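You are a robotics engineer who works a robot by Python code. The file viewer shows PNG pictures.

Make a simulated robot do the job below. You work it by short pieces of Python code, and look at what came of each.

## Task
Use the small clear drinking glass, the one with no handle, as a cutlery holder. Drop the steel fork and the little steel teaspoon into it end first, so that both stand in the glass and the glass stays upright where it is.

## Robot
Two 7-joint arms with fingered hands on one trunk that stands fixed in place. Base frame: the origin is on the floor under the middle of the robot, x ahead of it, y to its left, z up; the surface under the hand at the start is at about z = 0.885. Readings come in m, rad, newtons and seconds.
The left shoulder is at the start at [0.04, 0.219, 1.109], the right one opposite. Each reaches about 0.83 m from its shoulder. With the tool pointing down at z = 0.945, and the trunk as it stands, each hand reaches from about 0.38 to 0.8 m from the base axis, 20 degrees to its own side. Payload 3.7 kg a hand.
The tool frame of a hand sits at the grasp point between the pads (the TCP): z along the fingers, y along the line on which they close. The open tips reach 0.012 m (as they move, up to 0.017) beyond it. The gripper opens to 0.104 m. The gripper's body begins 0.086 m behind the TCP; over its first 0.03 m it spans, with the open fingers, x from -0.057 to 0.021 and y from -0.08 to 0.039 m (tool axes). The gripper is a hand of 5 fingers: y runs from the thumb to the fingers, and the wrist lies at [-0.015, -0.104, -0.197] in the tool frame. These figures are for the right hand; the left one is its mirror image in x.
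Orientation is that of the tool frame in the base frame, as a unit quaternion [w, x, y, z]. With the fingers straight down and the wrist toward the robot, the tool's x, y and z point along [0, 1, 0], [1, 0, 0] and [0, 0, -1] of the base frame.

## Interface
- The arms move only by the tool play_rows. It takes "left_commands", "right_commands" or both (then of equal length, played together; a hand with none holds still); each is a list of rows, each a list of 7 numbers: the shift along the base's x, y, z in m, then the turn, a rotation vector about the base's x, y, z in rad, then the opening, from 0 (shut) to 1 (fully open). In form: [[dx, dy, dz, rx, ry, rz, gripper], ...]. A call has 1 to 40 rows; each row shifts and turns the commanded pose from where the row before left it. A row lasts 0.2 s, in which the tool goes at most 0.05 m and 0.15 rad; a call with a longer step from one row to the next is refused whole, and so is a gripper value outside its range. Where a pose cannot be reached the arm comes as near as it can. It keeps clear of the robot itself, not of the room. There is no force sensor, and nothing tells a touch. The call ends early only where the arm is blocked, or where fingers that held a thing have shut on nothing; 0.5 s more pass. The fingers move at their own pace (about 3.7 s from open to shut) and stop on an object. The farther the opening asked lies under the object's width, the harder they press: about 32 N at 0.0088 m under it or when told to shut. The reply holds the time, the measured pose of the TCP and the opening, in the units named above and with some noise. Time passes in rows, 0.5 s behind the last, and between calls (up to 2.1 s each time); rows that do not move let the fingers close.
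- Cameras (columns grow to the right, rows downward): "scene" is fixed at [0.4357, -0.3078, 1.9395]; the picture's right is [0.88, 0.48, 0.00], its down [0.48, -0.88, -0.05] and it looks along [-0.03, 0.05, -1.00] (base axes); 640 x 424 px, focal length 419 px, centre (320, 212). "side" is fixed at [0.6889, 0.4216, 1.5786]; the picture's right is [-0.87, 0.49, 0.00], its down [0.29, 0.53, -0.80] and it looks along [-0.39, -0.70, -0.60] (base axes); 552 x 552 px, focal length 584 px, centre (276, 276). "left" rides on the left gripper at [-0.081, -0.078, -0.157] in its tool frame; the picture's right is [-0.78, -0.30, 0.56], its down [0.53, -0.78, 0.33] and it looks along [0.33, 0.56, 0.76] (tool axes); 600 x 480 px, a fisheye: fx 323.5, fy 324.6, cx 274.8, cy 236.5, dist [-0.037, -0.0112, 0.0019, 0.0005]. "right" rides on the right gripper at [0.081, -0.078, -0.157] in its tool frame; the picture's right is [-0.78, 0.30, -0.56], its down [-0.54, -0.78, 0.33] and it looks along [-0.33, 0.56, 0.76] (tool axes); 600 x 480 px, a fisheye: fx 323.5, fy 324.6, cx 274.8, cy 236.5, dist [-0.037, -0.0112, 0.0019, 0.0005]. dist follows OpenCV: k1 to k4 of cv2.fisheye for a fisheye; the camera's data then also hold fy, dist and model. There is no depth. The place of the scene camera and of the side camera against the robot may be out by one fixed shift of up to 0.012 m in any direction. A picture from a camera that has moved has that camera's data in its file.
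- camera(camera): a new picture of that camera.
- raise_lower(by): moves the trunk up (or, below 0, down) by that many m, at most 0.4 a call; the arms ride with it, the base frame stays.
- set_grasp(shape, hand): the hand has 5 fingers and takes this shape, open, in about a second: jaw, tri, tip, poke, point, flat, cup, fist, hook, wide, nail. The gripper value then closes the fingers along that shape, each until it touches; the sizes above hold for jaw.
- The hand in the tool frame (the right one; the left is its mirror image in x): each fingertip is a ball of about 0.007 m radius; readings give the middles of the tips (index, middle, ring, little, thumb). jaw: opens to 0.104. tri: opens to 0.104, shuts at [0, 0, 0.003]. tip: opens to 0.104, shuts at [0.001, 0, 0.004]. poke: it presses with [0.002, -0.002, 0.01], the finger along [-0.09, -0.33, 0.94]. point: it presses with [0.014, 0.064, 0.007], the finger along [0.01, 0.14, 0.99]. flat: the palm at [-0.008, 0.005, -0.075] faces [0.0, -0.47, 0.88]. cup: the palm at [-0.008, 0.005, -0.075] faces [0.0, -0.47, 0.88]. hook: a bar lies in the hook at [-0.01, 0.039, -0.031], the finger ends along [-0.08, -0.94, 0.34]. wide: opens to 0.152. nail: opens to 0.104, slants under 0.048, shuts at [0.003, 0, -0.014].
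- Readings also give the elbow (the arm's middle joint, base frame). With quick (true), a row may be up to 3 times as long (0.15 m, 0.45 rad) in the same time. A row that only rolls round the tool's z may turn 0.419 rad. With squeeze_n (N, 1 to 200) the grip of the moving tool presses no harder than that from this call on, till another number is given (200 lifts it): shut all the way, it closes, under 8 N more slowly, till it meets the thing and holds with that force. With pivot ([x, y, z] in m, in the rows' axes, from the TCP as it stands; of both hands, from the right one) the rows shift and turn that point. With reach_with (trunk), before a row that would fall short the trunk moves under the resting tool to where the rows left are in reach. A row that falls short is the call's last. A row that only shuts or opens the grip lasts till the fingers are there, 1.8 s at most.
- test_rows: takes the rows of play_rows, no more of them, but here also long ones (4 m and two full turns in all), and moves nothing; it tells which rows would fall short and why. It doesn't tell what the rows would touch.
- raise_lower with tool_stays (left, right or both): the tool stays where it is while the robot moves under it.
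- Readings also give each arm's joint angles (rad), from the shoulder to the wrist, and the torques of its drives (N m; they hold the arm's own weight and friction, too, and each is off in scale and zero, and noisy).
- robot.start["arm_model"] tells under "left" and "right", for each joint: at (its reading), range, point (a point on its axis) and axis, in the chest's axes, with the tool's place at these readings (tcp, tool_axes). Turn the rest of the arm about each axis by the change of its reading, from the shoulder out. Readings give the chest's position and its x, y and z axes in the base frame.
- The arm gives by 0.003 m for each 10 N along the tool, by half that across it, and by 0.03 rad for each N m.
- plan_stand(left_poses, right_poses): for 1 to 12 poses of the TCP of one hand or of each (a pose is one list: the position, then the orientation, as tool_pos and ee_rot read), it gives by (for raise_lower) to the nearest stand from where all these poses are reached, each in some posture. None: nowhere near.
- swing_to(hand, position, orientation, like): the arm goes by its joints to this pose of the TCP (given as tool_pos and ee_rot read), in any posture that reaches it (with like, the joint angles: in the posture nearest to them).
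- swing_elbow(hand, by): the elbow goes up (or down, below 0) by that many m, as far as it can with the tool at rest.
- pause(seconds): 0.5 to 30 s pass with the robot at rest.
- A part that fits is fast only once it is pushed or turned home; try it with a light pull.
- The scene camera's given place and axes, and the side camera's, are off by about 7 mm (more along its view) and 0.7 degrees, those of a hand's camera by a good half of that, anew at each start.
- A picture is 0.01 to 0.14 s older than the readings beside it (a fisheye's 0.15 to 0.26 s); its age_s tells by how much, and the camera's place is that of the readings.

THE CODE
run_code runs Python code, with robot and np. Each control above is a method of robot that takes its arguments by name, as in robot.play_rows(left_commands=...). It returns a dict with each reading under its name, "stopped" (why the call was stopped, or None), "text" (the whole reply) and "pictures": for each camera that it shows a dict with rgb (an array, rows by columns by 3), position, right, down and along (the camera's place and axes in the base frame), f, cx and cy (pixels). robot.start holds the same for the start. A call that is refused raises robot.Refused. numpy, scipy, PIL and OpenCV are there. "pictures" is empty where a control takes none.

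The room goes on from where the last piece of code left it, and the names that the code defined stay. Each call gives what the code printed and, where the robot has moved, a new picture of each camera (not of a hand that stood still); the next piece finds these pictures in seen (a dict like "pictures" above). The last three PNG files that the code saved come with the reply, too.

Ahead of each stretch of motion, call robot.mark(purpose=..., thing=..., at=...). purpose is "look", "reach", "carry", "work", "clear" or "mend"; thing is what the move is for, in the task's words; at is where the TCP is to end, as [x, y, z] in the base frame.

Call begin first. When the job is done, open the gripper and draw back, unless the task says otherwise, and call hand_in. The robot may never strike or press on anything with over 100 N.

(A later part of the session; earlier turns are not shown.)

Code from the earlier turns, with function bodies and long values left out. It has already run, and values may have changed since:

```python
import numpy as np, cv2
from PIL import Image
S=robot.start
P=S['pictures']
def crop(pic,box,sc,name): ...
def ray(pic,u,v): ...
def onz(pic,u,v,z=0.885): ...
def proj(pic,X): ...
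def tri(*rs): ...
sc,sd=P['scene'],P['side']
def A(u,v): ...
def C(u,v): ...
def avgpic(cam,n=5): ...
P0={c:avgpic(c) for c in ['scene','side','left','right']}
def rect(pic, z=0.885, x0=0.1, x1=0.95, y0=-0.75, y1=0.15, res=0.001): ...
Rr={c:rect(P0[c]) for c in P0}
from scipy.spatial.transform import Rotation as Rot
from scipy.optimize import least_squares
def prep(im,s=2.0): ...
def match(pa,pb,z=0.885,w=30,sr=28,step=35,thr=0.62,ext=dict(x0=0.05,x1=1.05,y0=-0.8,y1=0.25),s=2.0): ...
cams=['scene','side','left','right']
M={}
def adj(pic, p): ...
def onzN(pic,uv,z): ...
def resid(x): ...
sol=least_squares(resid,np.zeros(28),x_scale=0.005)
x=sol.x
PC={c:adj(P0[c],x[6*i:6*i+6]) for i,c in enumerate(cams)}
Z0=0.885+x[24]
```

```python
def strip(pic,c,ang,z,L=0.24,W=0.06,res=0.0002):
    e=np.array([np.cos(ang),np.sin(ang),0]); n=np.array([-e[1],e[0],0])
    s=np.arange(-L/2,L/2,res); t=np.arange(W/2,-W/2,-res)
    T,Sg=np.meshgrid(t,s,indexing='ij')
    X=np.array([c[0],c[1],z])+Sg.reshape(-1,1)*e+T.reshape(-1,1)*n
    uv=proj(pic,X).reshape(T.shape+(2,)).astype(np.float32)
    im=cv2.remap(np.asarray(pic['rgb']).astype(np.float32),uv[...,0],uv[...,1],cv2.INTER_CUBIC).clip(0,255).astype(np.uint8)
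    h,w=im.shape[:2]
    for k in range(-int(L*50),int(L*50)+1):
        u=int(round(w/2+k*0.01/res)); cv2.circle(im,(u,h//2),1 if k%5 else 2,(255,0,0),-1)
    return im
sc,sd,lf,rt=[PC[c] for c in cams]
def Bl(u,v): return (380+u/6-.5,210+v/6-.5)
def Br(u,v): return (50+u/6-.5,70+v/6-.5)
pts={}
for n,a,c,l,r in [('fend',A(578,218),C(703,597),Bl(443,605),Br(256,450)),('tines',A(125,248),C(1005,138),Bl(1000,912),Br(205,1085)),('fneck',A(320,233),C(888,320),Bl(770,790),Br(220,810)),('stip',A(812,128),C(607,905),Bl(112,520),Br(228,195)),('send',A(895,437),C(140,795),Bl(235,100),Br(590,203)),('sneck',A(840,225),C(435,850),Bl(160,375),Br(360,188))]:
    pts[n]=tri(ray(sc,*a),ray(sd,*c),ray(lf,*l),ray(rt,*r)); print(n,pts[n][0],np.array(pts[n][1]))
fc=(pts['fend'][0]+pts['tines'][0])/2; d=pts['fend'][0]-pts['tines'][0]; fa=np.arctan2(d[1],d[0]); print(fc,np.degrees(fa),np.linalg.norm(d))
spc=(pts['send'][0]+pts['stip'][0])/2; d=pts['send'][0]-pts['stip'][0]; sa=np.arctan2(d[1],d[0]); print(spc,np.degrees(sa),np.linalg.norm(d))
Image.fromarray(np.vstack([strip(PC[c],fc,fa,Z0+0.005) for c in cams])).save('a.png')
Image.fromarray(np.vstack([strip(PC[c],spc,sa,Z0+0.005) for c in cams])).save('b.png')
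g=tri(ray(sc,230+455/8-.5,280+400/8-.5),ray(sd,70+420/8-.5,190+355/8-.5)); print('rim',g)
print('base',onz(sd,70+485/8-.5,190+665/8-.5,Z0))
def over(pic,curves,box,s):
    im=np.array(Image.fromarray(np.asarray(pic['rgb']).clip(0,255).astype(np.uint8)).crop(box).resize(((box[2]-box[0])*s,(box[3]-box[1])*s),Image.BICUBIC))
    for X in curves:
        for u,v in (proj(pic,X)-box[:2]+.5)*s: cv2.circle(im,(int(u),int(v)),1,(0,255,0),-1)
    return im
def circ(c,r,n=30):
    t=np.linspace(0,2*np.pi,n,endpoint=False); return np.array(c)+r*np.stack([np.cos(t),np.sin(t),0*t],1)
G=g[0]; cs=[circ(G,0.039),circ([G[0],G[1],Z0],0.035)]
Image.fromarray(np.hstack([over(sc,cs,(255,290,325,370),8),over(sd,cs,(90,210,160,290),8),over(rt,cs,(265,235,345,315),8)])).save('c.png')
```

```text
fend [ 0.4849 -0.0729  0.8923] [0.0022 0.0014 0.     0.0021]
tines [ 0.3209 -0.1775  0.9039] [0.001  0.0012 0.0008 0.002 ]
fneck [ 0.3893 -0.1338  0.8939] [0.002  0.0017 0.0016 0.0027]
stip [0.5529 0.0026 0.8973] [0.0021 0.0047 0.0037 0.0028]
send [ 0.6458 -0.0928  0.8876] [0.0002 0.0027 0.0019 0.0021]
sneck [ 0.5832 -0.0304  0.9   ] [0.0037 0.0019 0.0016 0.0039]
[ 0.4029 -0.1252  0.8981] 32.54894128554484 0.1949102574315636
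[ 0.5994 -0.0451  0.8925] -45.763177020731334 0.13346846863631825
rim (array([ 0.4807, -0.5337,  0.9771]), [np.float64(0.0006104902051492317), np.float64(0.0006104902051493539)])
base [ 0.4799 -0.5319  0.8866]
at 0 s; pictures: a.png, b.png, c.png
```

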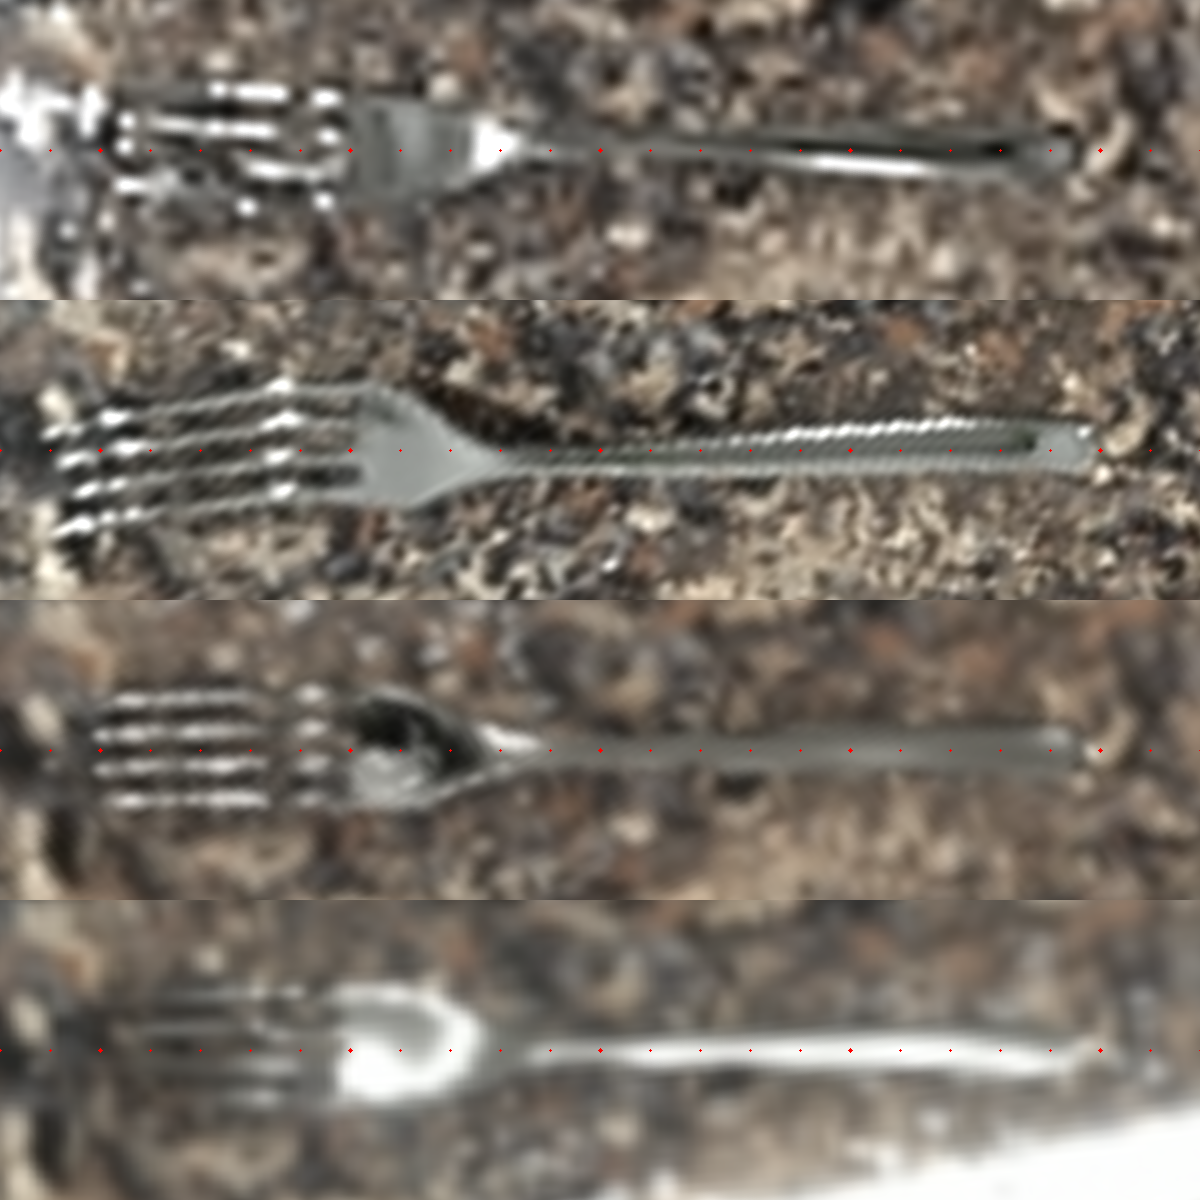

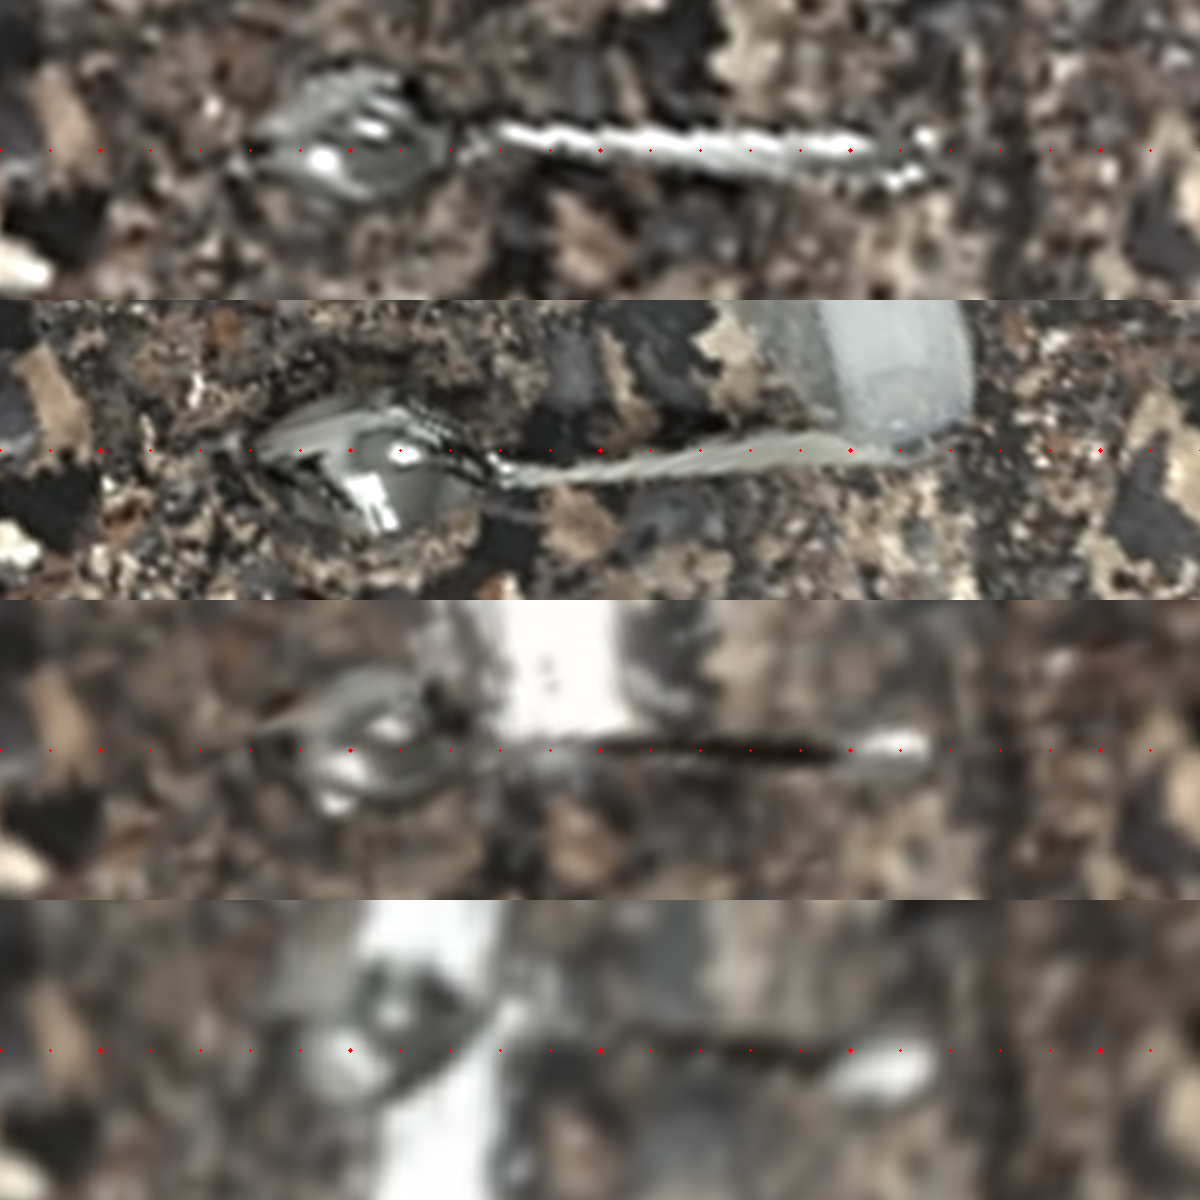

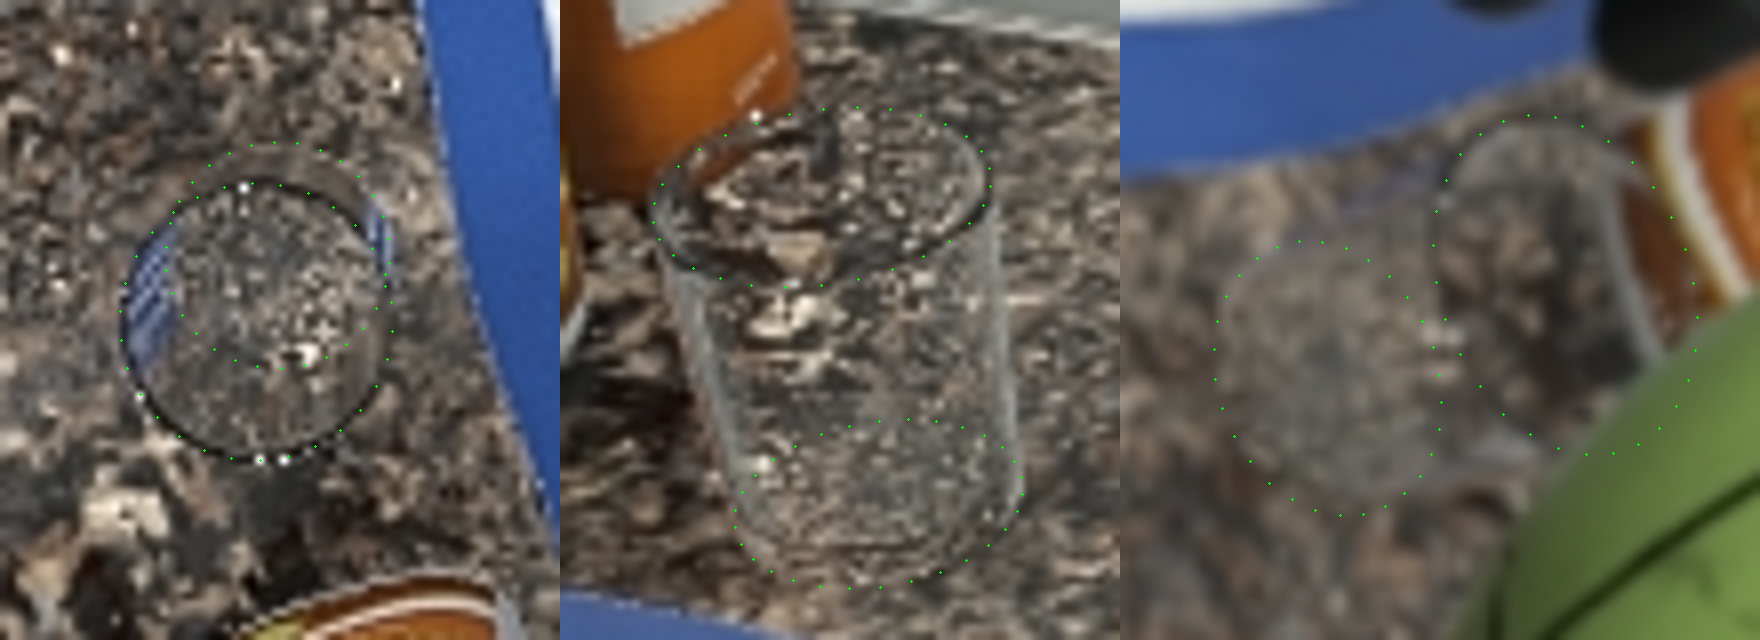

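```python
def q2R(q): return Rot.from_quat([q[1],q[2],q[3],q[0]])
def R2q(R):
    q=R.as_quat(); return [float(q[3]),float(q[0]),float(q[1]),float(q[2])]
Rdown=Rot.from_matrix(np.array([[0,1,0],[1,0,0],[0,0,-1.]]).T)
def Rz(d): return Rot.from_euler('z',d,degrees=True)
def Rpick(yaw): return Rz(yaw)*Rdown
def Rdrop(phi,tilt):  # tool z toward azimuth phi, tool +x turned down by tilt
    return Rz(phi+90)*Rdown*Rot.from_euler('y',-tilt,degrees=True)
print(Rdrop(0,90).as_matrix().T)
AM=S['arm_model']['right']; chest=np.array(S['chest position'])
def fk(q):
    R=np.eye(3); t=np.zeros(3); ps=[]
    for i in range(7):
        p=np.array(AM['point'][i]); a=np.array(AM['axis'][i]); a/=np.linalg.norm(a)
        ps.append(R@p+t+chest)
        Ri=Rot.from_rotvec(a*(q[i]-AM['at'][i])).as_matrix()
        t=t+R@(p-Ri@p); R=R@Ri
    return R@np.array(AM['tcp'])+t+chest, Rot.from_matrix(R@np.array(AM['tool_axes']).T), np.array(ps)
lo,hi=np.array(AM['range']).T
def ik(p,R,q0):
    def f(q):
        pp,RR,_=fk(q); return np.concatenate([(pp-p)*10,(RR*R.inv()).as_rotvec()*2,0.03*(q-q0)])
    s=least_squares(f,np.clip(q0,lo+1e-3,hi-1e-3),bounds=(lo,hi)); return s.x,np.linalg.norm(s.fun[:6])
def follow(p0,R0,p1,R1,q,n=12):
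    rv=(R1*R0.inv()).as_rotvec()
    for k in range(1,n+1): q,e=ik(p0+(p1-p0)*k/n,Rot.from_rotvec(rv*k/n)*R0,q)
    return q,e
p0=np.array(S['right_tool_pos']);R0=q2R(S['right_ee_rot']);q=np.array(S['right_joint angles'])
seq=[('fork',np.array([0.403,-0.125,0.89]),Rpick(-57.5)),('up',np.array([0.403,-0.16,1.05]),Rpick(-57.5)),('mid',np.array([0.42,-0.35,1.11]),Rdrop(-90,40)),('drop',np.array([0.49,-0.534,1.11]),Rdrop(-20,80)),('in',np.array([0.49,-0.534,1.02]),Rdrop(-20,80)),('mid',np.array([0.45,-0.35,1.08]),Rdrop(-30,50)),('spoon',np.array([0.61,-0.055,0.89]),Rpick(44.2))]
rows=[]
for n,p,R in seq:
    q,e=follow(p0,R0,p,R,q); ps=fk(q)[2]; print(n,q.round(2),round(e,4),'elbow',ps[3],'wrist',ps[5])
    rows.append(list(p-p0)+list((R*R0.inv()).as_rotvec())+[0.2]); p0,R0=p,R
print(robot.test_rows(right_commands=rows)['text'])
print('spray top',tri(ray(sc,300,412),ray(sd,42,140)))
print('spray base',onz(sd,72,262,Z0),'orange',onz(sd,104,228,Z0),'jug handle',tri(ray(sc,455,163),ray(sd,115,483),ray(rt,130,24)))
print('faucet',tri(ray(sc,43,398),ray(sd,225,85)))
```

```text
[[-0.  0. -1.]
 [ 0.  1.  0.]
 [ 1. -0. -0.]]
fork [-1.15  2.57  1.11  2.21  1.36 -1.57  2.57] 0.427 elbow [ 0.2954 -0.3771  1.2138] wrist [ 0.3282 -0.1055  1.1073]
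up [-1.04  2.57  1.47  2.06  1.61 -2.01  2.36] 0.0461 elbow [ 0.2796 -0.3753  1.2483] wrist [ 0.3327 -0.0866  1.2481]
mid [-0.79  2.09  1.28  2.17  1.18 -1.82  0.68] 0.0001 elbow [ 0.1681 -0.485   1.228 ] wrist [ 0.3155 -0.2347  1.2707]
drop [-0.61  1.28  1.02  1.75  2.02 -0.66 -2.03] 0.0009 elbow [ 0.0068 -0.5286  1.0438] wrist [ 0.2741 -0.5664  1.1591]
in [-0.55  1.16  0.78  1.76  2.11 -0.56 -2.29] 0.0001 elbow [-0.0079 -0.5158  1.0053] wrist [ 0.2742 -0.5665  1.069 ]
mid [-0.73  1.56  1.16  2.25  1.37 -0.98 -0.57] 0.0001 elbow [ 0.0564 -0.5367  1.1164] wrist [ 0.2752 -0.3697  1.2182]
spoon [-1.15  2.57  0.88  1.62  1.73 -0.34  0.25] 0.621 elbow [ 0.2958 -0.3791  1.2098] wrist [ 0.4876 -0.1912  1.0914]
right hand would fall short: row 1, 2, 7 (row 1: joint 1, 2 at its end (1 is at the shoulder); short by 0.07 m and 0.157 rad; another posture of the arm reaches the last pose; with reach_with the robot looks for a place from which the rows are in reach)
right fingertips at the last pose, as now bent (base frame): [[0.646, -0.009, 0.888], [0.659, -0.02, 0.887], [0.67, -0.033, 0.891], [0.679, -0.045, 0.91], [0.566, -0.095, 0.889]]
spray top (array([ 0.5683, -0.6135,  1.1539]), [np.float64(0.0019010146687121897), np.float64(0.001901014668712058)])
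spray base [ 0.5709 -0.6248  0.8866] orange [ 0.4772 -0.7195  0.8866] jug handle (array([ 0.6486, -0.0004,  1.0214]), [np.float64(0.02494911737099895), np.float64(0.011916123974225118), np.float64(0.020021944016135267)])
faucet (array([ 0.1138, -0.8431,  1.1052]), [np.float64(0.002996149428977415), np.float64(0.002996149428977425)])
at 0 s; pictures: scene, side
```

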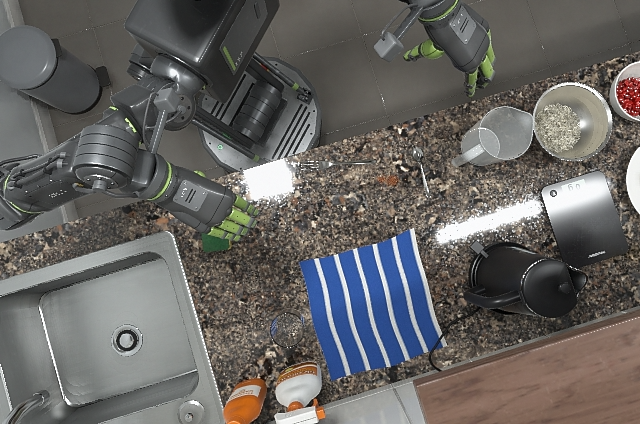

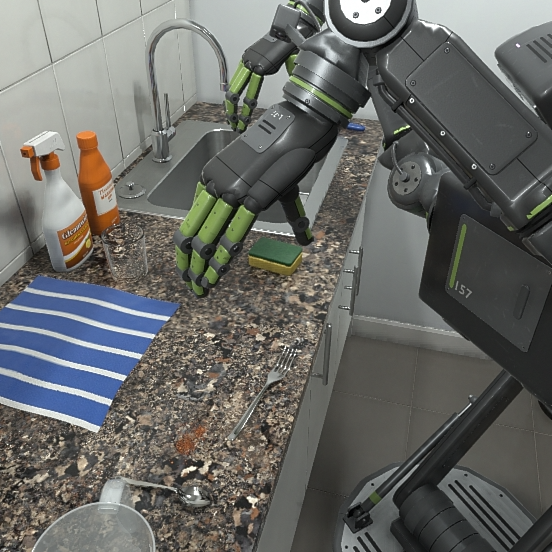

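```python
rng=np.random.default_rng(0)
def ikx(p,R,q0):
    q=q0
    for i in range(3): q,e=ik(p,R,q)
    return q,e
def allik(p,R,n=60):
    out=[]
    for i in range(n):
        q,e=ikx(p,R,rng.uniform(lo,hi))
        if e<1e-3 and all(np.abs(q-o).max()>0.3 for o in out): out.append(q)
    return sorted(out,key=lambda q:(q[5]>0,q[0]))
for n,p,R in [('fork',np.array([0.403,-0.125,0.89]),Rpick(-57.5)),('fork2',np.array([0.42,-0.115,0.89]),Rpick(122.5)),('in',np.array([0.49,-0.534,1.02]),Rdrop(-30,80)),('spoon',np.array([0.61,-0.055,0.89]),Rpick(44.2)),('spoon2',np.array([0.59,-0.035,0.89]),Rpick(-135.8))]:
    print(n)
    for q in allik(p,R,40): print('  ',q.round(2),'margin',round(min((q-lo).min(),(hi-q).min()),2),'elbow',fk(q)[2][3].round(3))
```

```text
fork
   [ 1.63  0.44 -1.71  2.08  1.24 -2.01  2.59] margin 0.0 elbow [ 0.335 -0.336  1.125]
   [ 2.42 -0.07 -2.54  2.08  1.79 -1.02  2.65] margin 0.02 elbow [ 0.261 -0.185  1.335]
   [ 1.63  0.44 -1.71  2.08 -1.9   2.01 -0.55] margin 0.0 elbow [ 0.335 -0.336  1.125]
   [ 2.14  0.23 -2.24  2.08 -1.59  1.45 -0.45] margin 0.32 elbow [ 0.31  -0.275  1.268]
   [ 2.4  -0.04 -2.52  2.08 -1.37  1.05 -0.49] margin 0.05 elbow [ 0.266 -0.194  1.331]
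fork2
   [-1.15  2.57  0.87  1.62  2.67 -1.06 -1.66] margin 0.0 elbow [ 0.296 -0.379  1.21 ]
   [ 0.87  0.39 -0.53  1.62  1.54 -2.01 -1.13] margin 0.0 elbow [ 0.279 -0.33   0.932]
   [ 1.66  0.71 -1.77  1.62  2.27 -1.26 -1.39] margin 0.59 elbow [ 0.293 -0.41   1.128]
   [-1.15  2.57  0.87  1.62 -0.47  1.06  1.48] margin 0.0 elbow [ 0.296 -0.379  1.21 ]
   [ 1.42  0.71 -1.43  1.62 -1.07  1.41  1.87] margin 0.59 elbow [ 0.291 -0.411  1.075]
   [ 1.67  0.7  -1.79  1.62 -0.85  1.25  1.75] margin 0.76 elbow [ 0.293 -0.41   1.132]
   [ 1.88  0.64 -2.11  1.62 -0.63  1.12  1.59] margin 0.46 elbow [ 0.295 -0.394  1.182]
in
   [-0.87  1.24  0.94  1.9   1.69 -0.25 -1.78] margin 0.28 elbow [-0.021 -0.524  1.044]
   [-0.33  1.01  0.7   1.9   1.46 -0.59 -1.77] margin 0.62 elbow [ 0.003 -0.495  0.956]
   [ 0.06  2.09 -0.72  1.9  -1.46 -0.6   1.9 ] margin 0.48 elbow [ 0.047 -0.502  1.256]
   [ 0.16  0.62  0.75  1.9   1.21 -1.13 -1.94] margin 0.62 elbow [ 0.095 -0.414  0.864]
   [ 0.49  0.35  0.91  1.9   0.98 -1.51 -2.14] margin 0.5 elbow [ 0.188 -0.344  0.857]
   [ 1.61  1.82 -1.74  1.9   2.68 -0.05 -2.63] margin 0.18 elbow [-0.02  -0.532  1.104]
   [ 1.76  0.07  1.85  1.9  -0.41 -1.97  2.81] margin 0.03 elbow [ 0.35  -0.262  1.163]
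   [ 2.    1.86 -2.03  1.9   1.86 -0.15 -1.88] margin 0.54 elbow [-0.022 -0.529  1.072]
   [ 2.97  0.9   2.46  1.9  -1.36 -0.81  1.96] margin 0.0 elbow [ 0.087 -0.476  1.291]
   [-1.15  1.29  1.12  1.9  -1.27  0.15  1.25] margin 0.0 elbow [-0.022 -0.529  1.073]
   [-0.34  1.02  0.7   1.9  -1.67  0.59  1.37] margin 0.62 elbow [ 0.002 -0.496  0.958]
   [ 0.69  0.22  1.04  1.9  -2.32  1.7   0.85] margin 0.3 elbow [ 0.241 -0.306  0.88 ]
   [ 0.7   1.87 -1.05  1.9   1.44  0.25 -1.23] margin 0.62 elbow [-0.002 -0.528  1.175]
   [ 1.01  1.83 -1.27  1.9   1.28  0.15 -1.13] margin 0.62 elbow [-0.011 -0.531  1.149]
   [ 1.28  1.82 -1.48  1.9   0.93  0.08 -0.83] margin 0.62 elbow [-0.016 -0.532  1.128]
   [ 1.51  1.82 -1.66  1.9   0.06  0.05  0.  ] margin 0.62 elbow [-0.019 -0.532  1.112]
   [ 1.85  0.1   1.92  1.9   2.64  1.93 -0.42] margin 0.08 elbow [ 0.343 -0.27   1.189]
   [ 1.87  1.84 -1.93  1.9  -1.14  0.11  1.14] margin 0.62 elbow [-0.021 -0.53   1.084]
   [ 2.59  0.58  2.37  1.9   1.99  1.25 -1.02] margin 0.19 elbow [ 0.188 -0.404  1.321]
   [ 2.97  0.9   2.46  1.9   1.78  0.81 -1.19] margin 0.0 elbow [ 0.087 -0.476  1.291]
spoon
   [ 0.94 -0.4   0.31  1.28 -0.06 -1.69 -0.78] margin 0.0 elbow [ 0.288 -0.101  0.951]
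   [ 1.04  0.22 -0.65  1.28  0.86 -1.41 -0.15] margin 0.6 elbow [ 0.317 -0.278  0.966]
   [ 1.35  0.43 -1.27  1.28  1.3  -1.06  0.04] margin 0.83 elbow [ 0.33  -0.335  1.051]
   [ 1.53  0.46 -1.58  1.28  1.5  -0.89  0.08] margin 0.86 elbow [ 0.333 -0.341  1.099]
   [ 1.74  0.42 -1.94  1.28  1.78 -0.68  0.05] margin 0.62 elbow [ 0.334 -0.331  1.153]
   [ 1.06  0.24 -0.68  1.28 -2.25  1.39  3.  ] margin 0.0 elbow [ 0.318 -0.283  0.97 ]
   [ 1.95  0.29 -2.36  1.28 -0.85  0.45  2.98] margin 0.02 elbow [ 0.331 -0.295  1.212]
spoon2
at 0 s; pictures: none, as the robot has not moved
```

```python
qs=np.array(S['right_joint angles'])
ph=np.array([0.403,-0.135,1.0]); Rh=Rpick(-57.5)
qh,e=ikx(ph,Rh,np.array([2.25,0.25,-2.1,2.08,1.6,-1.5,2.6])); print(qh,e)
for t in np.linspace(0,1,11):
    p,R,ps=fk(qs+(qh-qs)*t); print(round(t,1),p,'z',R.as_matrix()[:,2].round(2),'elb',ps[3].round(2),'wr',ps[5].round(2))
for phi in (-15,0,15):
    print('phi',phi)
    seq=[('fork',np.array([0.403,-0.125,0.885]),Rpick(-57.5)),('up',np.array([0.41,-0.15,0.97]),Rpick(-55)),('mid',np.array([0.48,-0.35,1.08]),Rdrop(-70,35)),('drop',np.array([0.50,-0.534,1.10]),Rdrop(phi,70)),('in',np.array([0.50,-0.534,1.005]),Rdrop(phi,70)),('back',np.array([0.46,-0.51,1.08]),Rdrop(phi,60)),('mid',np.array([0.52,-0.3,1.06]),Rdrop(-30,30)),('spoon',np.array([0.61,-0.055,0.885]),Rpick(44.2))]
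    q=qh;p0=ph;R0=Rh
    for n,p,R in seq:
        q,e=follow(p0,R0,p,R,q); ps=fk(q)[2]; print(n,q.round(2),round(e,4),'elbow',ps[3].round(2),'wrist',ps[5].round(2)); p0,R0=p,R
```

```text
[ 2.3431  0.3615 -2.0886  2.0621  1.7384 -1.6142  2.4613] 6.270261909681635e-11
0.0 [ 0.266  -0.3313  1.2336] z [ 0. -0. -1.] elb [-0.03 -0.49  1.26] wr [ 0.16 -0.35  1.43]
0.1 [ 0.2799 -0.3501  1.1997] z [-0.02  0.28 -0.96] elb [-0.02 -0.52  1.21] wr [ 0.18 -0.4   1.39]
0.2 [ 0.3026 -0.3438  1.1645] z [-0.06  0.5  -0.87] elb [ 0.01 -0.53  1.16] wr [ 0.21 -0.43  1.35]
0.3 [ 0.329  -0.3141  1.134 ] z [-0.13  0.64 -0.76] elb [ 0.05 -0.54  1.12] wr [ 0.25 -0.43  1.31]
0.4 [ 0.352  -0.2665  1.11  ] z [-0.22  0.71 -0.67] elb [ 0.11 -0.53  1.11] wr [ 0.3  -0.4   1.28]
0.5 [ 0.3661 -0.21    1.0903] z [-0.31  0.7  -0.64] elb [ 0.16 -0.51  1.11] wr [ 0.34 -0.34  1.27]
0.6 [ 0.3704 -0.1555  1.0703] z [-0.37  0.65 -0.67] elb [ 0.21 -0.49  1.13] wr [ 0.36 -0.27  1.26]
0.7 [ 0.3691 -0.114   1.0467] z [-0.38  0.55 -0.74] elb [ 0.25 -0.45  1.16] wr [ 0.36 -0.2   1.25]
0.8 [ 0.37   -0.0944  1.0211] z [-0.32  0.41 -0.85] elb [ 0.27 -0.41  1.21] wr [ 0.35 -0.13  1.24]
0.9 [ 0.3806 -0.1016  1.0012] z [-0.2   0.22 -0.95] elb [ 0.28 -0.36  1.26] wr [ 0.34 -0.08  1.22]
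1.0 [ 0.403 -0.135  1.   ] z [ 0.  0. -1.] elb [ 0.26 -0.32  1.31] wr [ 0.33 -0.06  1.2 ]
phi -15
fork [ 2.11  0.24 -2.22  2.08  1.52 -1.48  2.7 ] 0.0 elbow [ 0.31 -0.28  1.26] wrist [ 0.33 -0.05  1.08]
up [ 2.3   0.39 -2.15  2.11  1.63 -1.55  2.46] 0.0 elbow [ 0.27 -0.33  1.3 ] wrist [ 0.34 -0.07  1.17]
mid [ 2.68  1.05 -2.41  2.07  1.26 -1.18  0.42] 0.0002 elbow [ 0.13 -0.49  1.26] wrist [ 0.35 -0.29  1.25]
drop [ 2.97  1.81 -2.46  1.59  2.   -0.94 -1.97] 0.0005 elbow [ 0.04 -0.53  1.05] wrist [ 0.3  -0.59  1.18]
in [ 2.93  1.98 -2.54  1.61  1.97 -0.88 -2.14] 0.0 elbow [ 0.03 -0.51  0.99] wrist [ 0.3  -0.59  1.09]
back [ 2.84  1.85 -2.27  1.72  1.9  -1.11 -1.74] 0.0 elbow [ 0.03 -0.53  1.04] wrist [ 0.28 -0.57  1.19]
mid [ 2.57  1.09 -2.4   1.86  1.86 -0.75 -0.59] 0.0001 elbow [ 0.14 -0.49  1.24] wrist [ 0.39 -0.35  1.24]
spoon [ 1.89  0.33 -2.24  1.28  2.09 -0.51 -0.06] 0.0002 elbow [ 0.33 -0.31  1.19] wrist [ 0.55 -0.14  1.08]
phi 0
fork [ 2.11  0.24 -2.22  2.08  1.52 -1.48  2.7 ] 0.0 elbow [ 0.31 -0.28  1.26] wrist [ 0.33 -0.05  1.08]
up [ 2.3   0.39 -2.15  2.11  1.63 -1.55  2.46] 0.0 elbow [ 0.27 -0.33  1.3 ] wrist [ 0.34 -0.07  1.17]
mid [ 2.68  1.05 -2.41  2.07  1.26 -1.18  0.42] 0.0002 elbow [ 0.13 -0.49  1.26] wrist [ 0.35 -0.29  1.25]
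drop [ 2.86  1.61 -2.57  1.31  2.55 -1.11 -2.45] 0.001 elbow [ 0.06 -0.54  1.1 ] wrist [ 0.32 -0.64  1.18]
in [ 2.6   1.66 -2.57  1.33  2.72 -0.99 -2.73] 0.0001 elbow [ 0.04 -0.54  1.09] wrist [ 0.32 -0.64  1.09]
back [ 2.61  1.71 -2.19  1.48  2.31 -1.22 -2.15] 0.0 elbow [ 0.04 -0.54  1.08] wrist [ 0.3  -0.61  1.19]
mid [ 2.48  1.13 -2.28  1.86  1.8  -0.81 -0.56] 0.0001 elbow [ 0.14 -0.5   1.22] wrist [ 0.39 -0.35  1.24]
spoon [ 1.85  0.36 -2.16  1.28  2.   -0.55 -0.01] 0.0002 elbow [ 0.33 -0.32  1.18] wrist [ 0.55 -0.14  1.08]
phi 15
fork [ 2.11  0.24 -2.22  2.08  1.52 -1.48  2.7 ] 0.0 elbow [ 0.31 -0.28  1.26] wrist [ 0.33 -0.05  1.08]
up [ 2.3   0.39 -2.15  2.11  1.63 -1.55  2.46] 0.0 elbow [ 0.27 -0.33  1.3 ] wrist [ 0.34 -0.07  1.17]
mid [ 2.68  1.05 -2.41  2.07  1.26 -1.18  0.42] 0.0002 elbow [ 0.13 -0.49  1.26] wrist [ 0.35 -0.29  1.25]
drop [ 2.15  1.4  -2.04  0.94  2.86 -1.46 -2.75] 0.003 elbow [ 0.11 -0.53  1.14] wrist [ 0.35 -0.68  1.18]
in [ 1.34  1.44 -1.37  0.97  2.86 -1.4  -2.92] 0.0004 elbow [ 0.1  -0.53  1.1 ] wrist [ 0.35 -0.68  1.09]
back [ 1.54  1.53 -1.25  1.19  2.57 -1.47 -2.46] 0.0 elbow [ 0.07 -0.54  1.12] wrist [ 0.33 -0.65  1.19]
mid [ 1.7   1.2  -1.3   1.86  1.55 -1.14 -0.52] 0.0002 elbow [ 0.17 -0.51  1.13] wrist [ 0.39 -0.35  1.24]
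spoon [ 1.44  0.45 -1.44  1.28  1.4  -0.96  0.06] 0.0001 elbow [ 0.33 -0.34  1.07] wrist [ 0.55 -0.14  1.08]
at 0 s; pictures: none, as the robot has not moved
```

```python
def show(r):
    print('stopped',r['stopped'],'t',r['time'])
    for k in ['right_tool_pos','right_ee_rot','right_width','right_fingertips','right_joint angles','right_joint torques','right_elbow','chest position']: print(' ',k,r[k])
robot.mark(purpose='reach',thing='steel fork',at=[0.403,-0.125,0.885])
r=robot.set_grasp(shape='nail',hand='right'); show(r)
ph=np.array([0.400,-0.132,1.0])
r=robot.swing_to(hand='right',position=list(map(float,ph)),orientation=R2q(Rh),like=list(map(float,qh))); show(r); print(r['text'])
```

```text
stopped None t 0.9
  right_tool_pos [0.2673, -0.3337, 1.2318]
  right_ee_rot [0.0, 0.708, 0.706, 0.001]
  right_width 0.103
  right_fingertips [[0.001, 0.058, 0.0032], [-0.0097, -0.0029, -0.0415], [-0.0254, -0.008, -0.0515], [-0.0368, -0.0089, -0.0548], [0.0003, -0.0583, 0.0019]]
  right_joint angles [0.55, 2.1, 0.407, 1.99, 2.168, -1.597, 0.564]
  right_joint torques [2.25, 6.24, 4.29, -3.67, -0.52, 0.56, -0.07]
  right_elbow [-0.0323, -0.4886, 1.2614]
  chest position [0.0005, -0.002, 1.1085]
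stopped None t 6.6
  right_tool_pos [0.3997, -0.1319, 1.0013]
  right_ee_rot [0.0, 0.96, 0.278, 0.0]
  right_width 0.104
  right_fingertips [[0.0016, 0.0573, 0.0021], [-0.0094, -0.0037, -0.0468], [-0.0254, -0.0065, -0.0547], [-0.0363, -0.0077, -0.0607], [0.0002, -0.0597, 0.0015]]
  right_joint angles [2.323, 0.368, -2.047, 2.072, 1.738, -1.651, 2.484]
  right_joint torques [18.09, 0.62, 5.61, -2.39, -0.51, -0.58, -0.02]
  right_elbow [0.265, -0.3165, 1.3066]
  chest position [0.0016, -0.0001, 1.1096]
time: 6.6
left_tool_pos: [0.4908, 0.0195, 1.2705]
left_ee_rot: [-0.001, 0.707, 0.707, 0.0]
left_width: 0.1035
left_shape: jaw
left_fingertips: [[-0.0061, 0.0574, 0.0035], [0.0113, 0.0592, 0.0037], [0.0281, 0.0613, 0.0004], [0.0429, 0.0576, -0.0188], [-0.0001, -0.059, 0.0019]]
left_joint angles: [2.229, 0.183, -1.302, 1.164, -1.67, 1.824, -2.173]
left_joint torques: [13.75, 1.74, 4.78, -1.49, -0.66, -0.38, -0.1]
left_elbow: [0.2866, 0.2566, 1.3083]
right_tool_pos: [0.3997, -0.1319, 1.0013]
right_ee_rot: [0.0, 0.96, 0.278, 0.0]
right_width: 0.104
right_shape: nail
right_fingertips: [[0.0016, 0.0573, 0.0021], [-0.0094, -0.0037, -0.0468], [-0.0254, -0.0065, -0.0547], [-0.0363, -0.0077, -0.0607], [0.0002, -0.0597, 0.0015]]
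right_joint angles: [2.323, 0.368, -2.047, 2.072, 1.738, -1.651, 2.484]
right_joint torques: [18.09, 0.62, 5.61, -2.39, -0.51, -0.58, -0.02]
right_elbow: [0.265, -0.3165, 1.3066]
trunk travel left (down, up): [-0.346, 0.125]
chest position: [0.0016, -0.0001, 1.1096]
chest axes: [[1.0, 0.0, -0.0019], [0.0, 1.0, 0.0003], [0.0019, -0.0003, 1.0]]
at 7 s; pictures: scene, right, side
```

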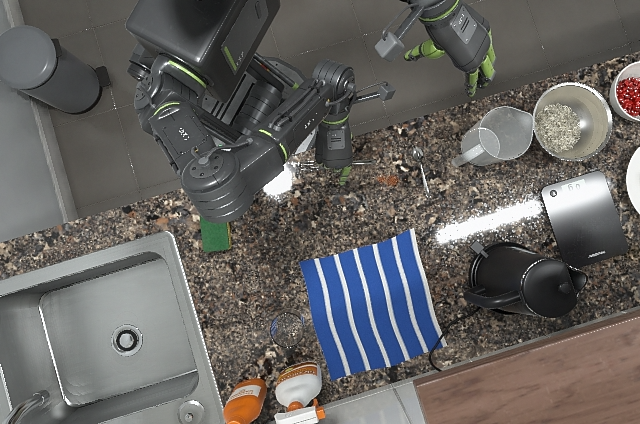

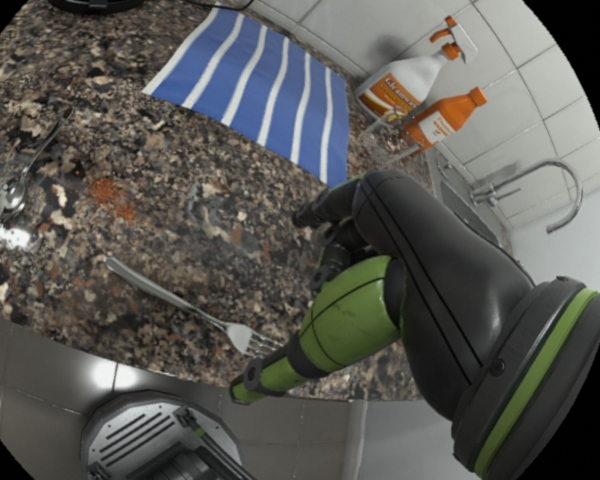

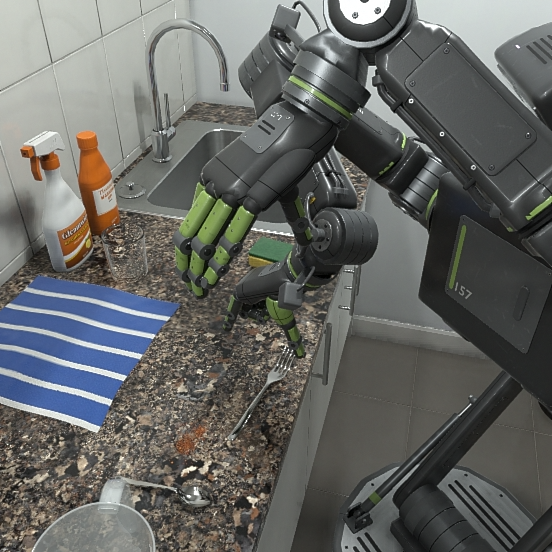

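```python
P0['r1']=avgpic('right')
def addview(n,others,**kw):
    for o in others:
        M[(o,n)]=match(P0[o],P0[n],**kw); print(o,n,len(M[(o,n)]))
addview('r1',['scene','side','left','right'])
def build(x,extra):
    pc={c:adj(P0[c],x[6*i:6*i+6]) for i,c in enumerate(cams)}
    for c in ['scene','side']: pc[c]['position']=pc[c]['position']+x[25:28]
    for k,n in enumerate(extra): pc[n]=adj(P0[n],x[18:24]+x[28+6*k:34+6*k])
    return pc
def bundle(extra,x0):
    def resid(x):
        pc=build(x,extra); z=0.885+x[24]; r=[]
        for (a,b),m in M.items():
            if len(m): r.append(((onzN(pc[a],m[:,0],z)-onzN(pc[b],m[:,1],z))[:,:2]/0.0005).ravel())
        r=np.concatenate(r); r=np.sign(r)*np.sqrt(np.log1p(r**2))
        sig=np.array([.004,.004,.006,.007,.007,.007]*2+[.0025,.0025,.003,.0045,.0045,.0045]*2+[.004]+[.005]*3+([.0003]*3+[.001]*3)*len(extra))
        return np.concatenate([r,x/sig])
    n=28+6*len(extra); xx=np.zeros(n); xx[:28]=x0[:28]
    sol=least_squares(resid,xx,x_scale=0.003); x=sol.x
    print(x[:24].reshape(4,6),x[24:28],'\n',x[28:].reshape(-1,6),'med',np.median(np.abs(sol.fun[:-n])))
    print('sd',np.sqrt(np.diag(np.linalg.inv(sol.jac.T@sol.jac)))[18:25])
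    return x,build(x,extra),0.885+x[24]
x,PC,Z0=bundle(['right','r1'],x); print(Z0)
Image.fromarray(np.vstack([strip(PC[c],fc,fa,Z0+0.008) for c in cams+['r1']])).save('a.png')
def tips(r): return np.array(r['right_tool_pos'])+q2R(r['right_ee_rot']).apply(np.array(r['right_fingertips']))
def ball(pic,c,rad=0.007):
    d=c-pic['position']; d/=np.linalg.norm(d); a=np.cross(d,[0.1,0.3,1]); a/=np.linalg.norm(a); b=np.cross(d,a)
    t=np.linspace(0,6.28,24)[:,None]; return c+rad*(np.cos(t)*a+np.sin(t)*b)
T=tips(r)
Image.fromarray(over(PC['r1'],[ball(PC['r1'],T[0]),ball(PC['r1'],T[4])],(200,170,380,420),5)).save('b.png')
def fixed(cam,n=4):
    q=dict(PC[cam]); q['rgb']=avgpic(cam,n)['rgb']; return q
s1=fixed('side')
Image.fromarray(over(s1,[ball(s1,T[0]),ball(s1,T[4])],(200,270,330,400),8)).save('c.png')
```

```text
scene r1 68
side r1 74
left r1 86
right r1 74
[[ 0.0027 -0.0013 -0.0055 -0.0019  0.0059  0.0077]
 [-0.0005 -0.0011  0.0068  0.001   0.0075  0.0032]
 [-0.0003 -0.0014 -0.0039 -0.0059 -0.001  -0.0083]
 [-0.0035  0.0023  0.0023 -0.001  -0.0024  0.0051]] [ 0.0016  0.0012 -0.0011  0.0025] 
 [[-0.0001  0.0001  0.0001 -0.0004 -0.0013  0.0004]
 [ 0.     -0.     -0.0001  0.0004  0.0011 -0.0001]] med 0.26127133582388984
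sd [0.0012 0.001  0.0014 0.0014 0.001  0.0018 0.0018]
0.886576129731401
at 7 s; pictures: a.png, b.png, c.png
```

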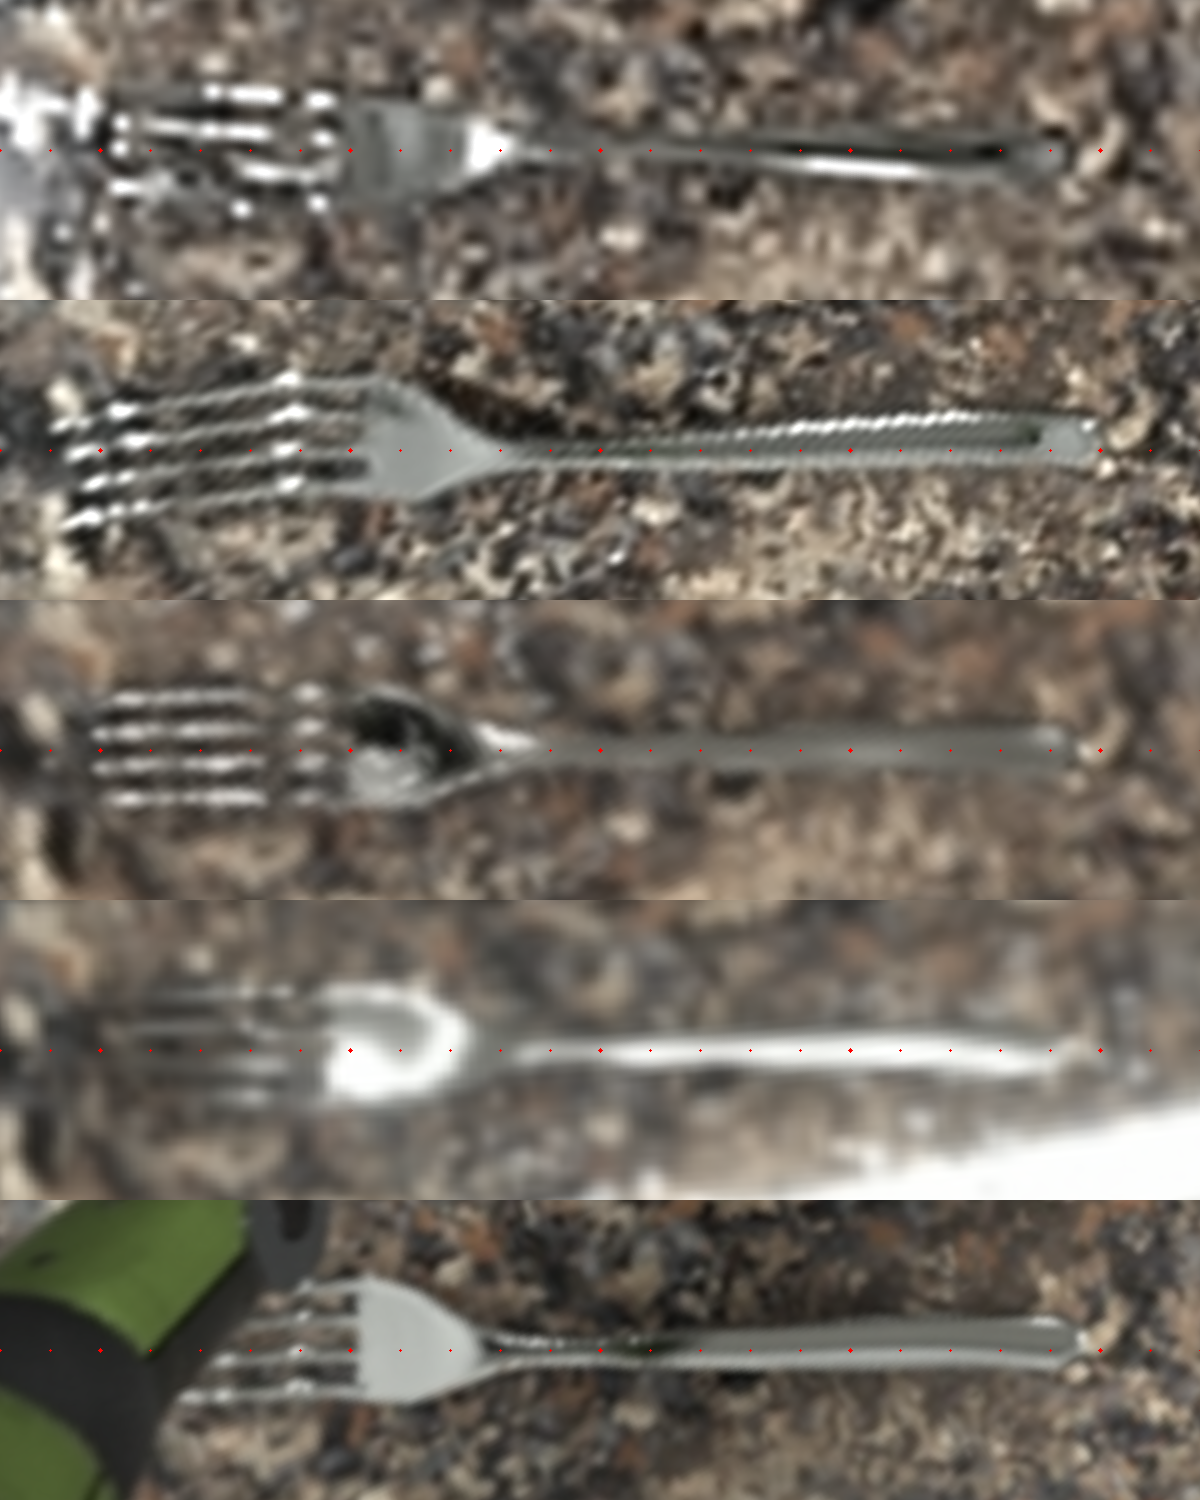

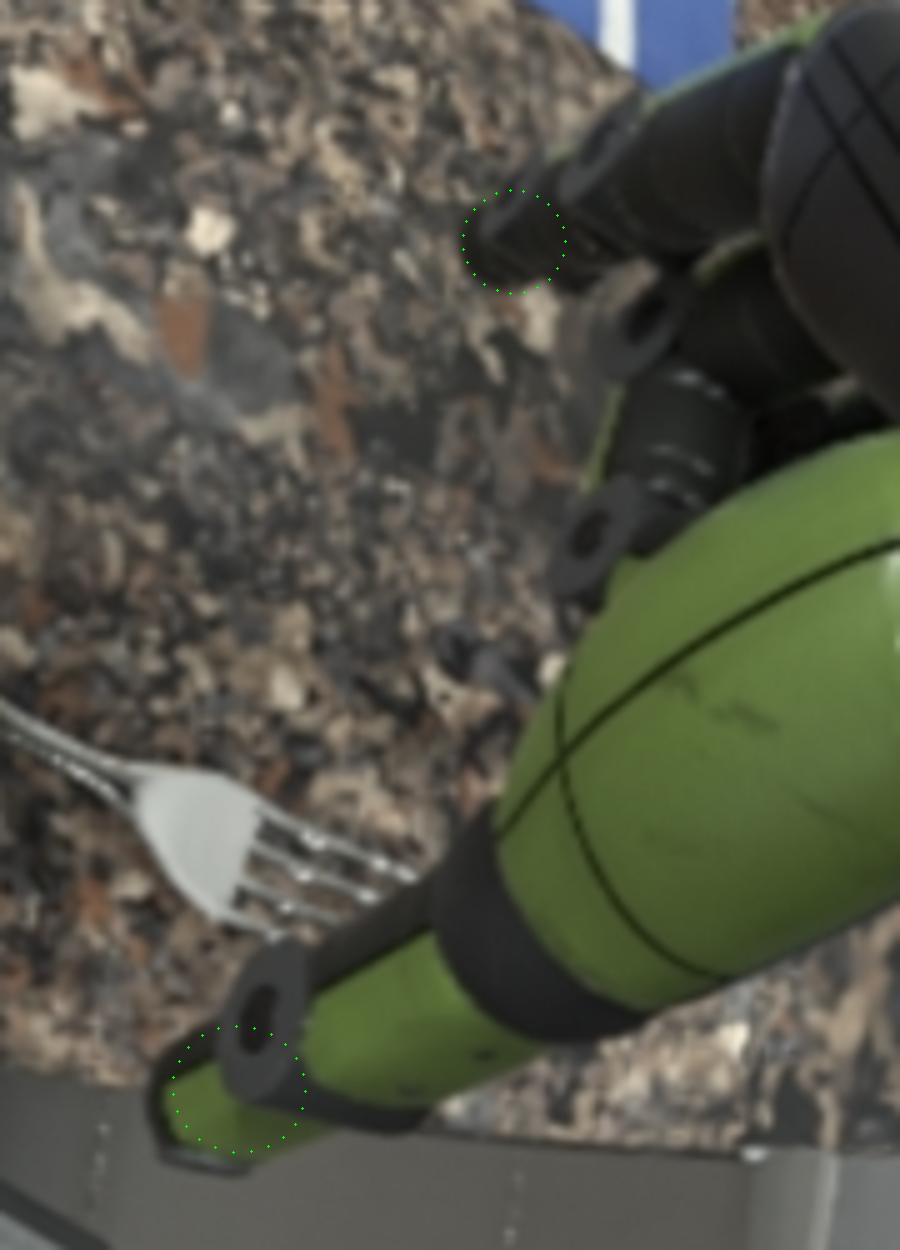

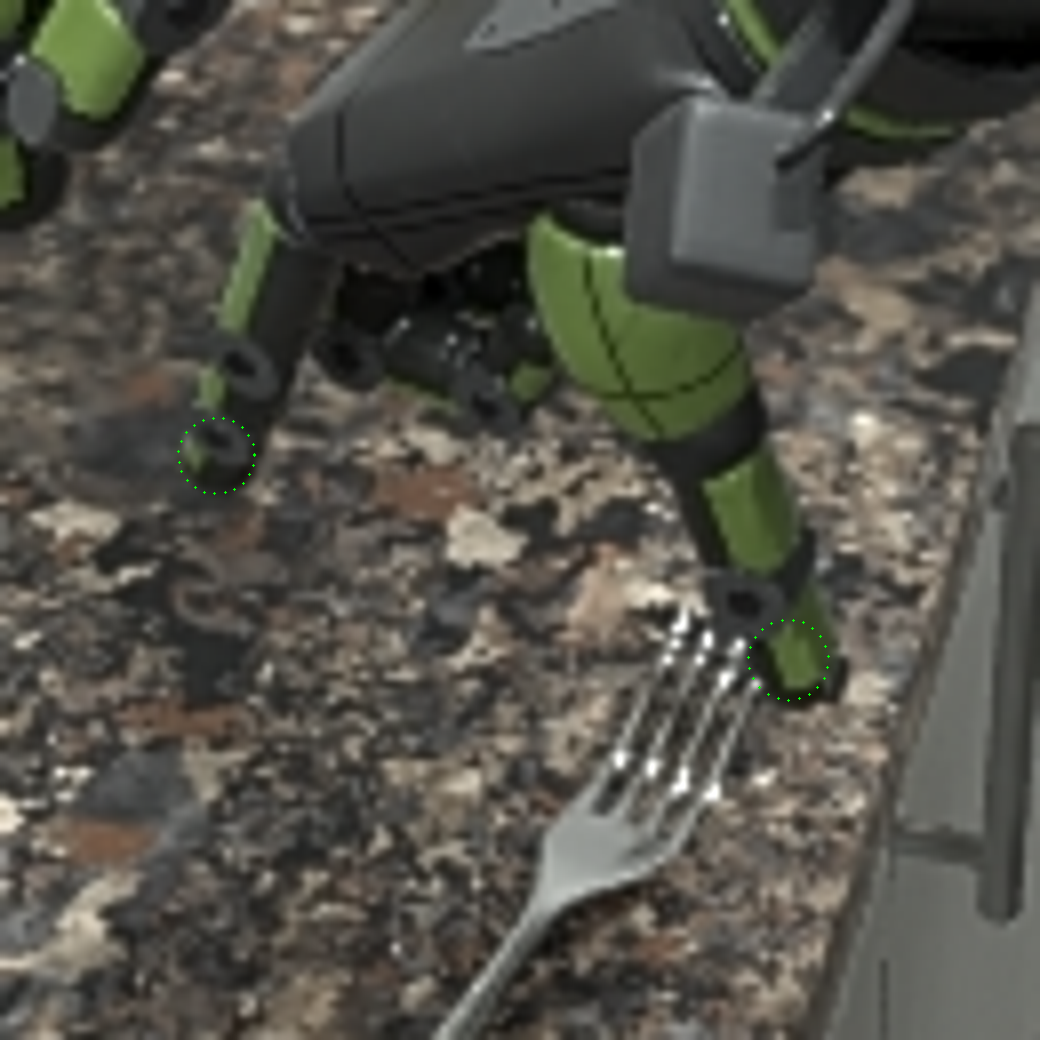

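```python
from scipy.spatial.transform import RotationSpline
from scipy.interpolate import PchipInterpolator, CubicSpline
def pose(r): return np.array(r['right_tool_pos']),q2R(r['right_ee_rot'])
def mkrows(ps,Rs,gs):
    return [[float(v) for v in list(ps[i+1]-ps[i])+list((Rs[i+1]*Rs[i].inv()).as_rotvec())+[gs[i] if np.ndim(gs) else gs]] for i in range(len(ps)-1)]
def ease(n,a=0.6):
    t=np.linspace(0,1,n+1); return (1-a)*t+a*(3*t**2-2*t**3)
def line(r,p1,R1,n,g):
    p0,R0=pose(r); rv=(R1*R0.inv()).as_rotvec(); s=ease(n)
    return mkrows([p0+(np.array(p1)-p0)*k for k in s],[Rot.from_rotvec(rv*k)*R0 for k in s],g)
ef=np.array([np.cos(fa),np.sin(fa),0]); nf=np.array([-ef[1],ef[0],0])
Rf=Rpick(np.degrees(fa)-90)
tg=np.array([fc[0],fc[1],0.905])-0.002*ef
rows=line(r,tg,Rf,13,0.18)
print(robot.test_rows(right_commands=rows+[[0,0,-0.025,0,0,0,0.18]])['text'])
r=robot.play_rows(right_commands=rows); show(r)
print(tips(r)[[0,4]])
```

```text
every row is in reach
right fingertips at the last pose, as now bent (base frame): [[0.434, -0.175, 0.877], [0.392, -0.128, 0.926], [0.377, -0.134, 0.934], [0.367, -0.139, 0.94], [0.369, -0.076, 0.877]]
stopped None t 9.5
  right_tool_pos [0.3997, -0.1258, 0.9031]
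  right_ee_rot [-0.001, 0.959, 0.283, -0.002]
  right_width 0.0187
  right_fingertips [[0.0027, 0.0168, -0.0134], [-0.0094, -0.0037, -0.0468], [-0.0254, -0.0065, -0.0547], [-0.0368, -0.0076, -0.061], [0.0023, -0.0166, -0.0151]]
  right_joint angles [2.126, 0.279, -2.169, 2.105, 1.548, -1.532, 2.672]
  right_joint torques [19.11, 0.47, 5.23, -1.74, -0.46, -0.62, -0.06]
  right_elbow [0.3094, -0.2909, 1.26]
  chest position [0.0018, 0.0, 1.11]
[[ 0.4111 -0.1385  0.9164]
 [ 0.3927 -0.1106  0.9182]]
at 10 s; pictures: scene, right, side
```

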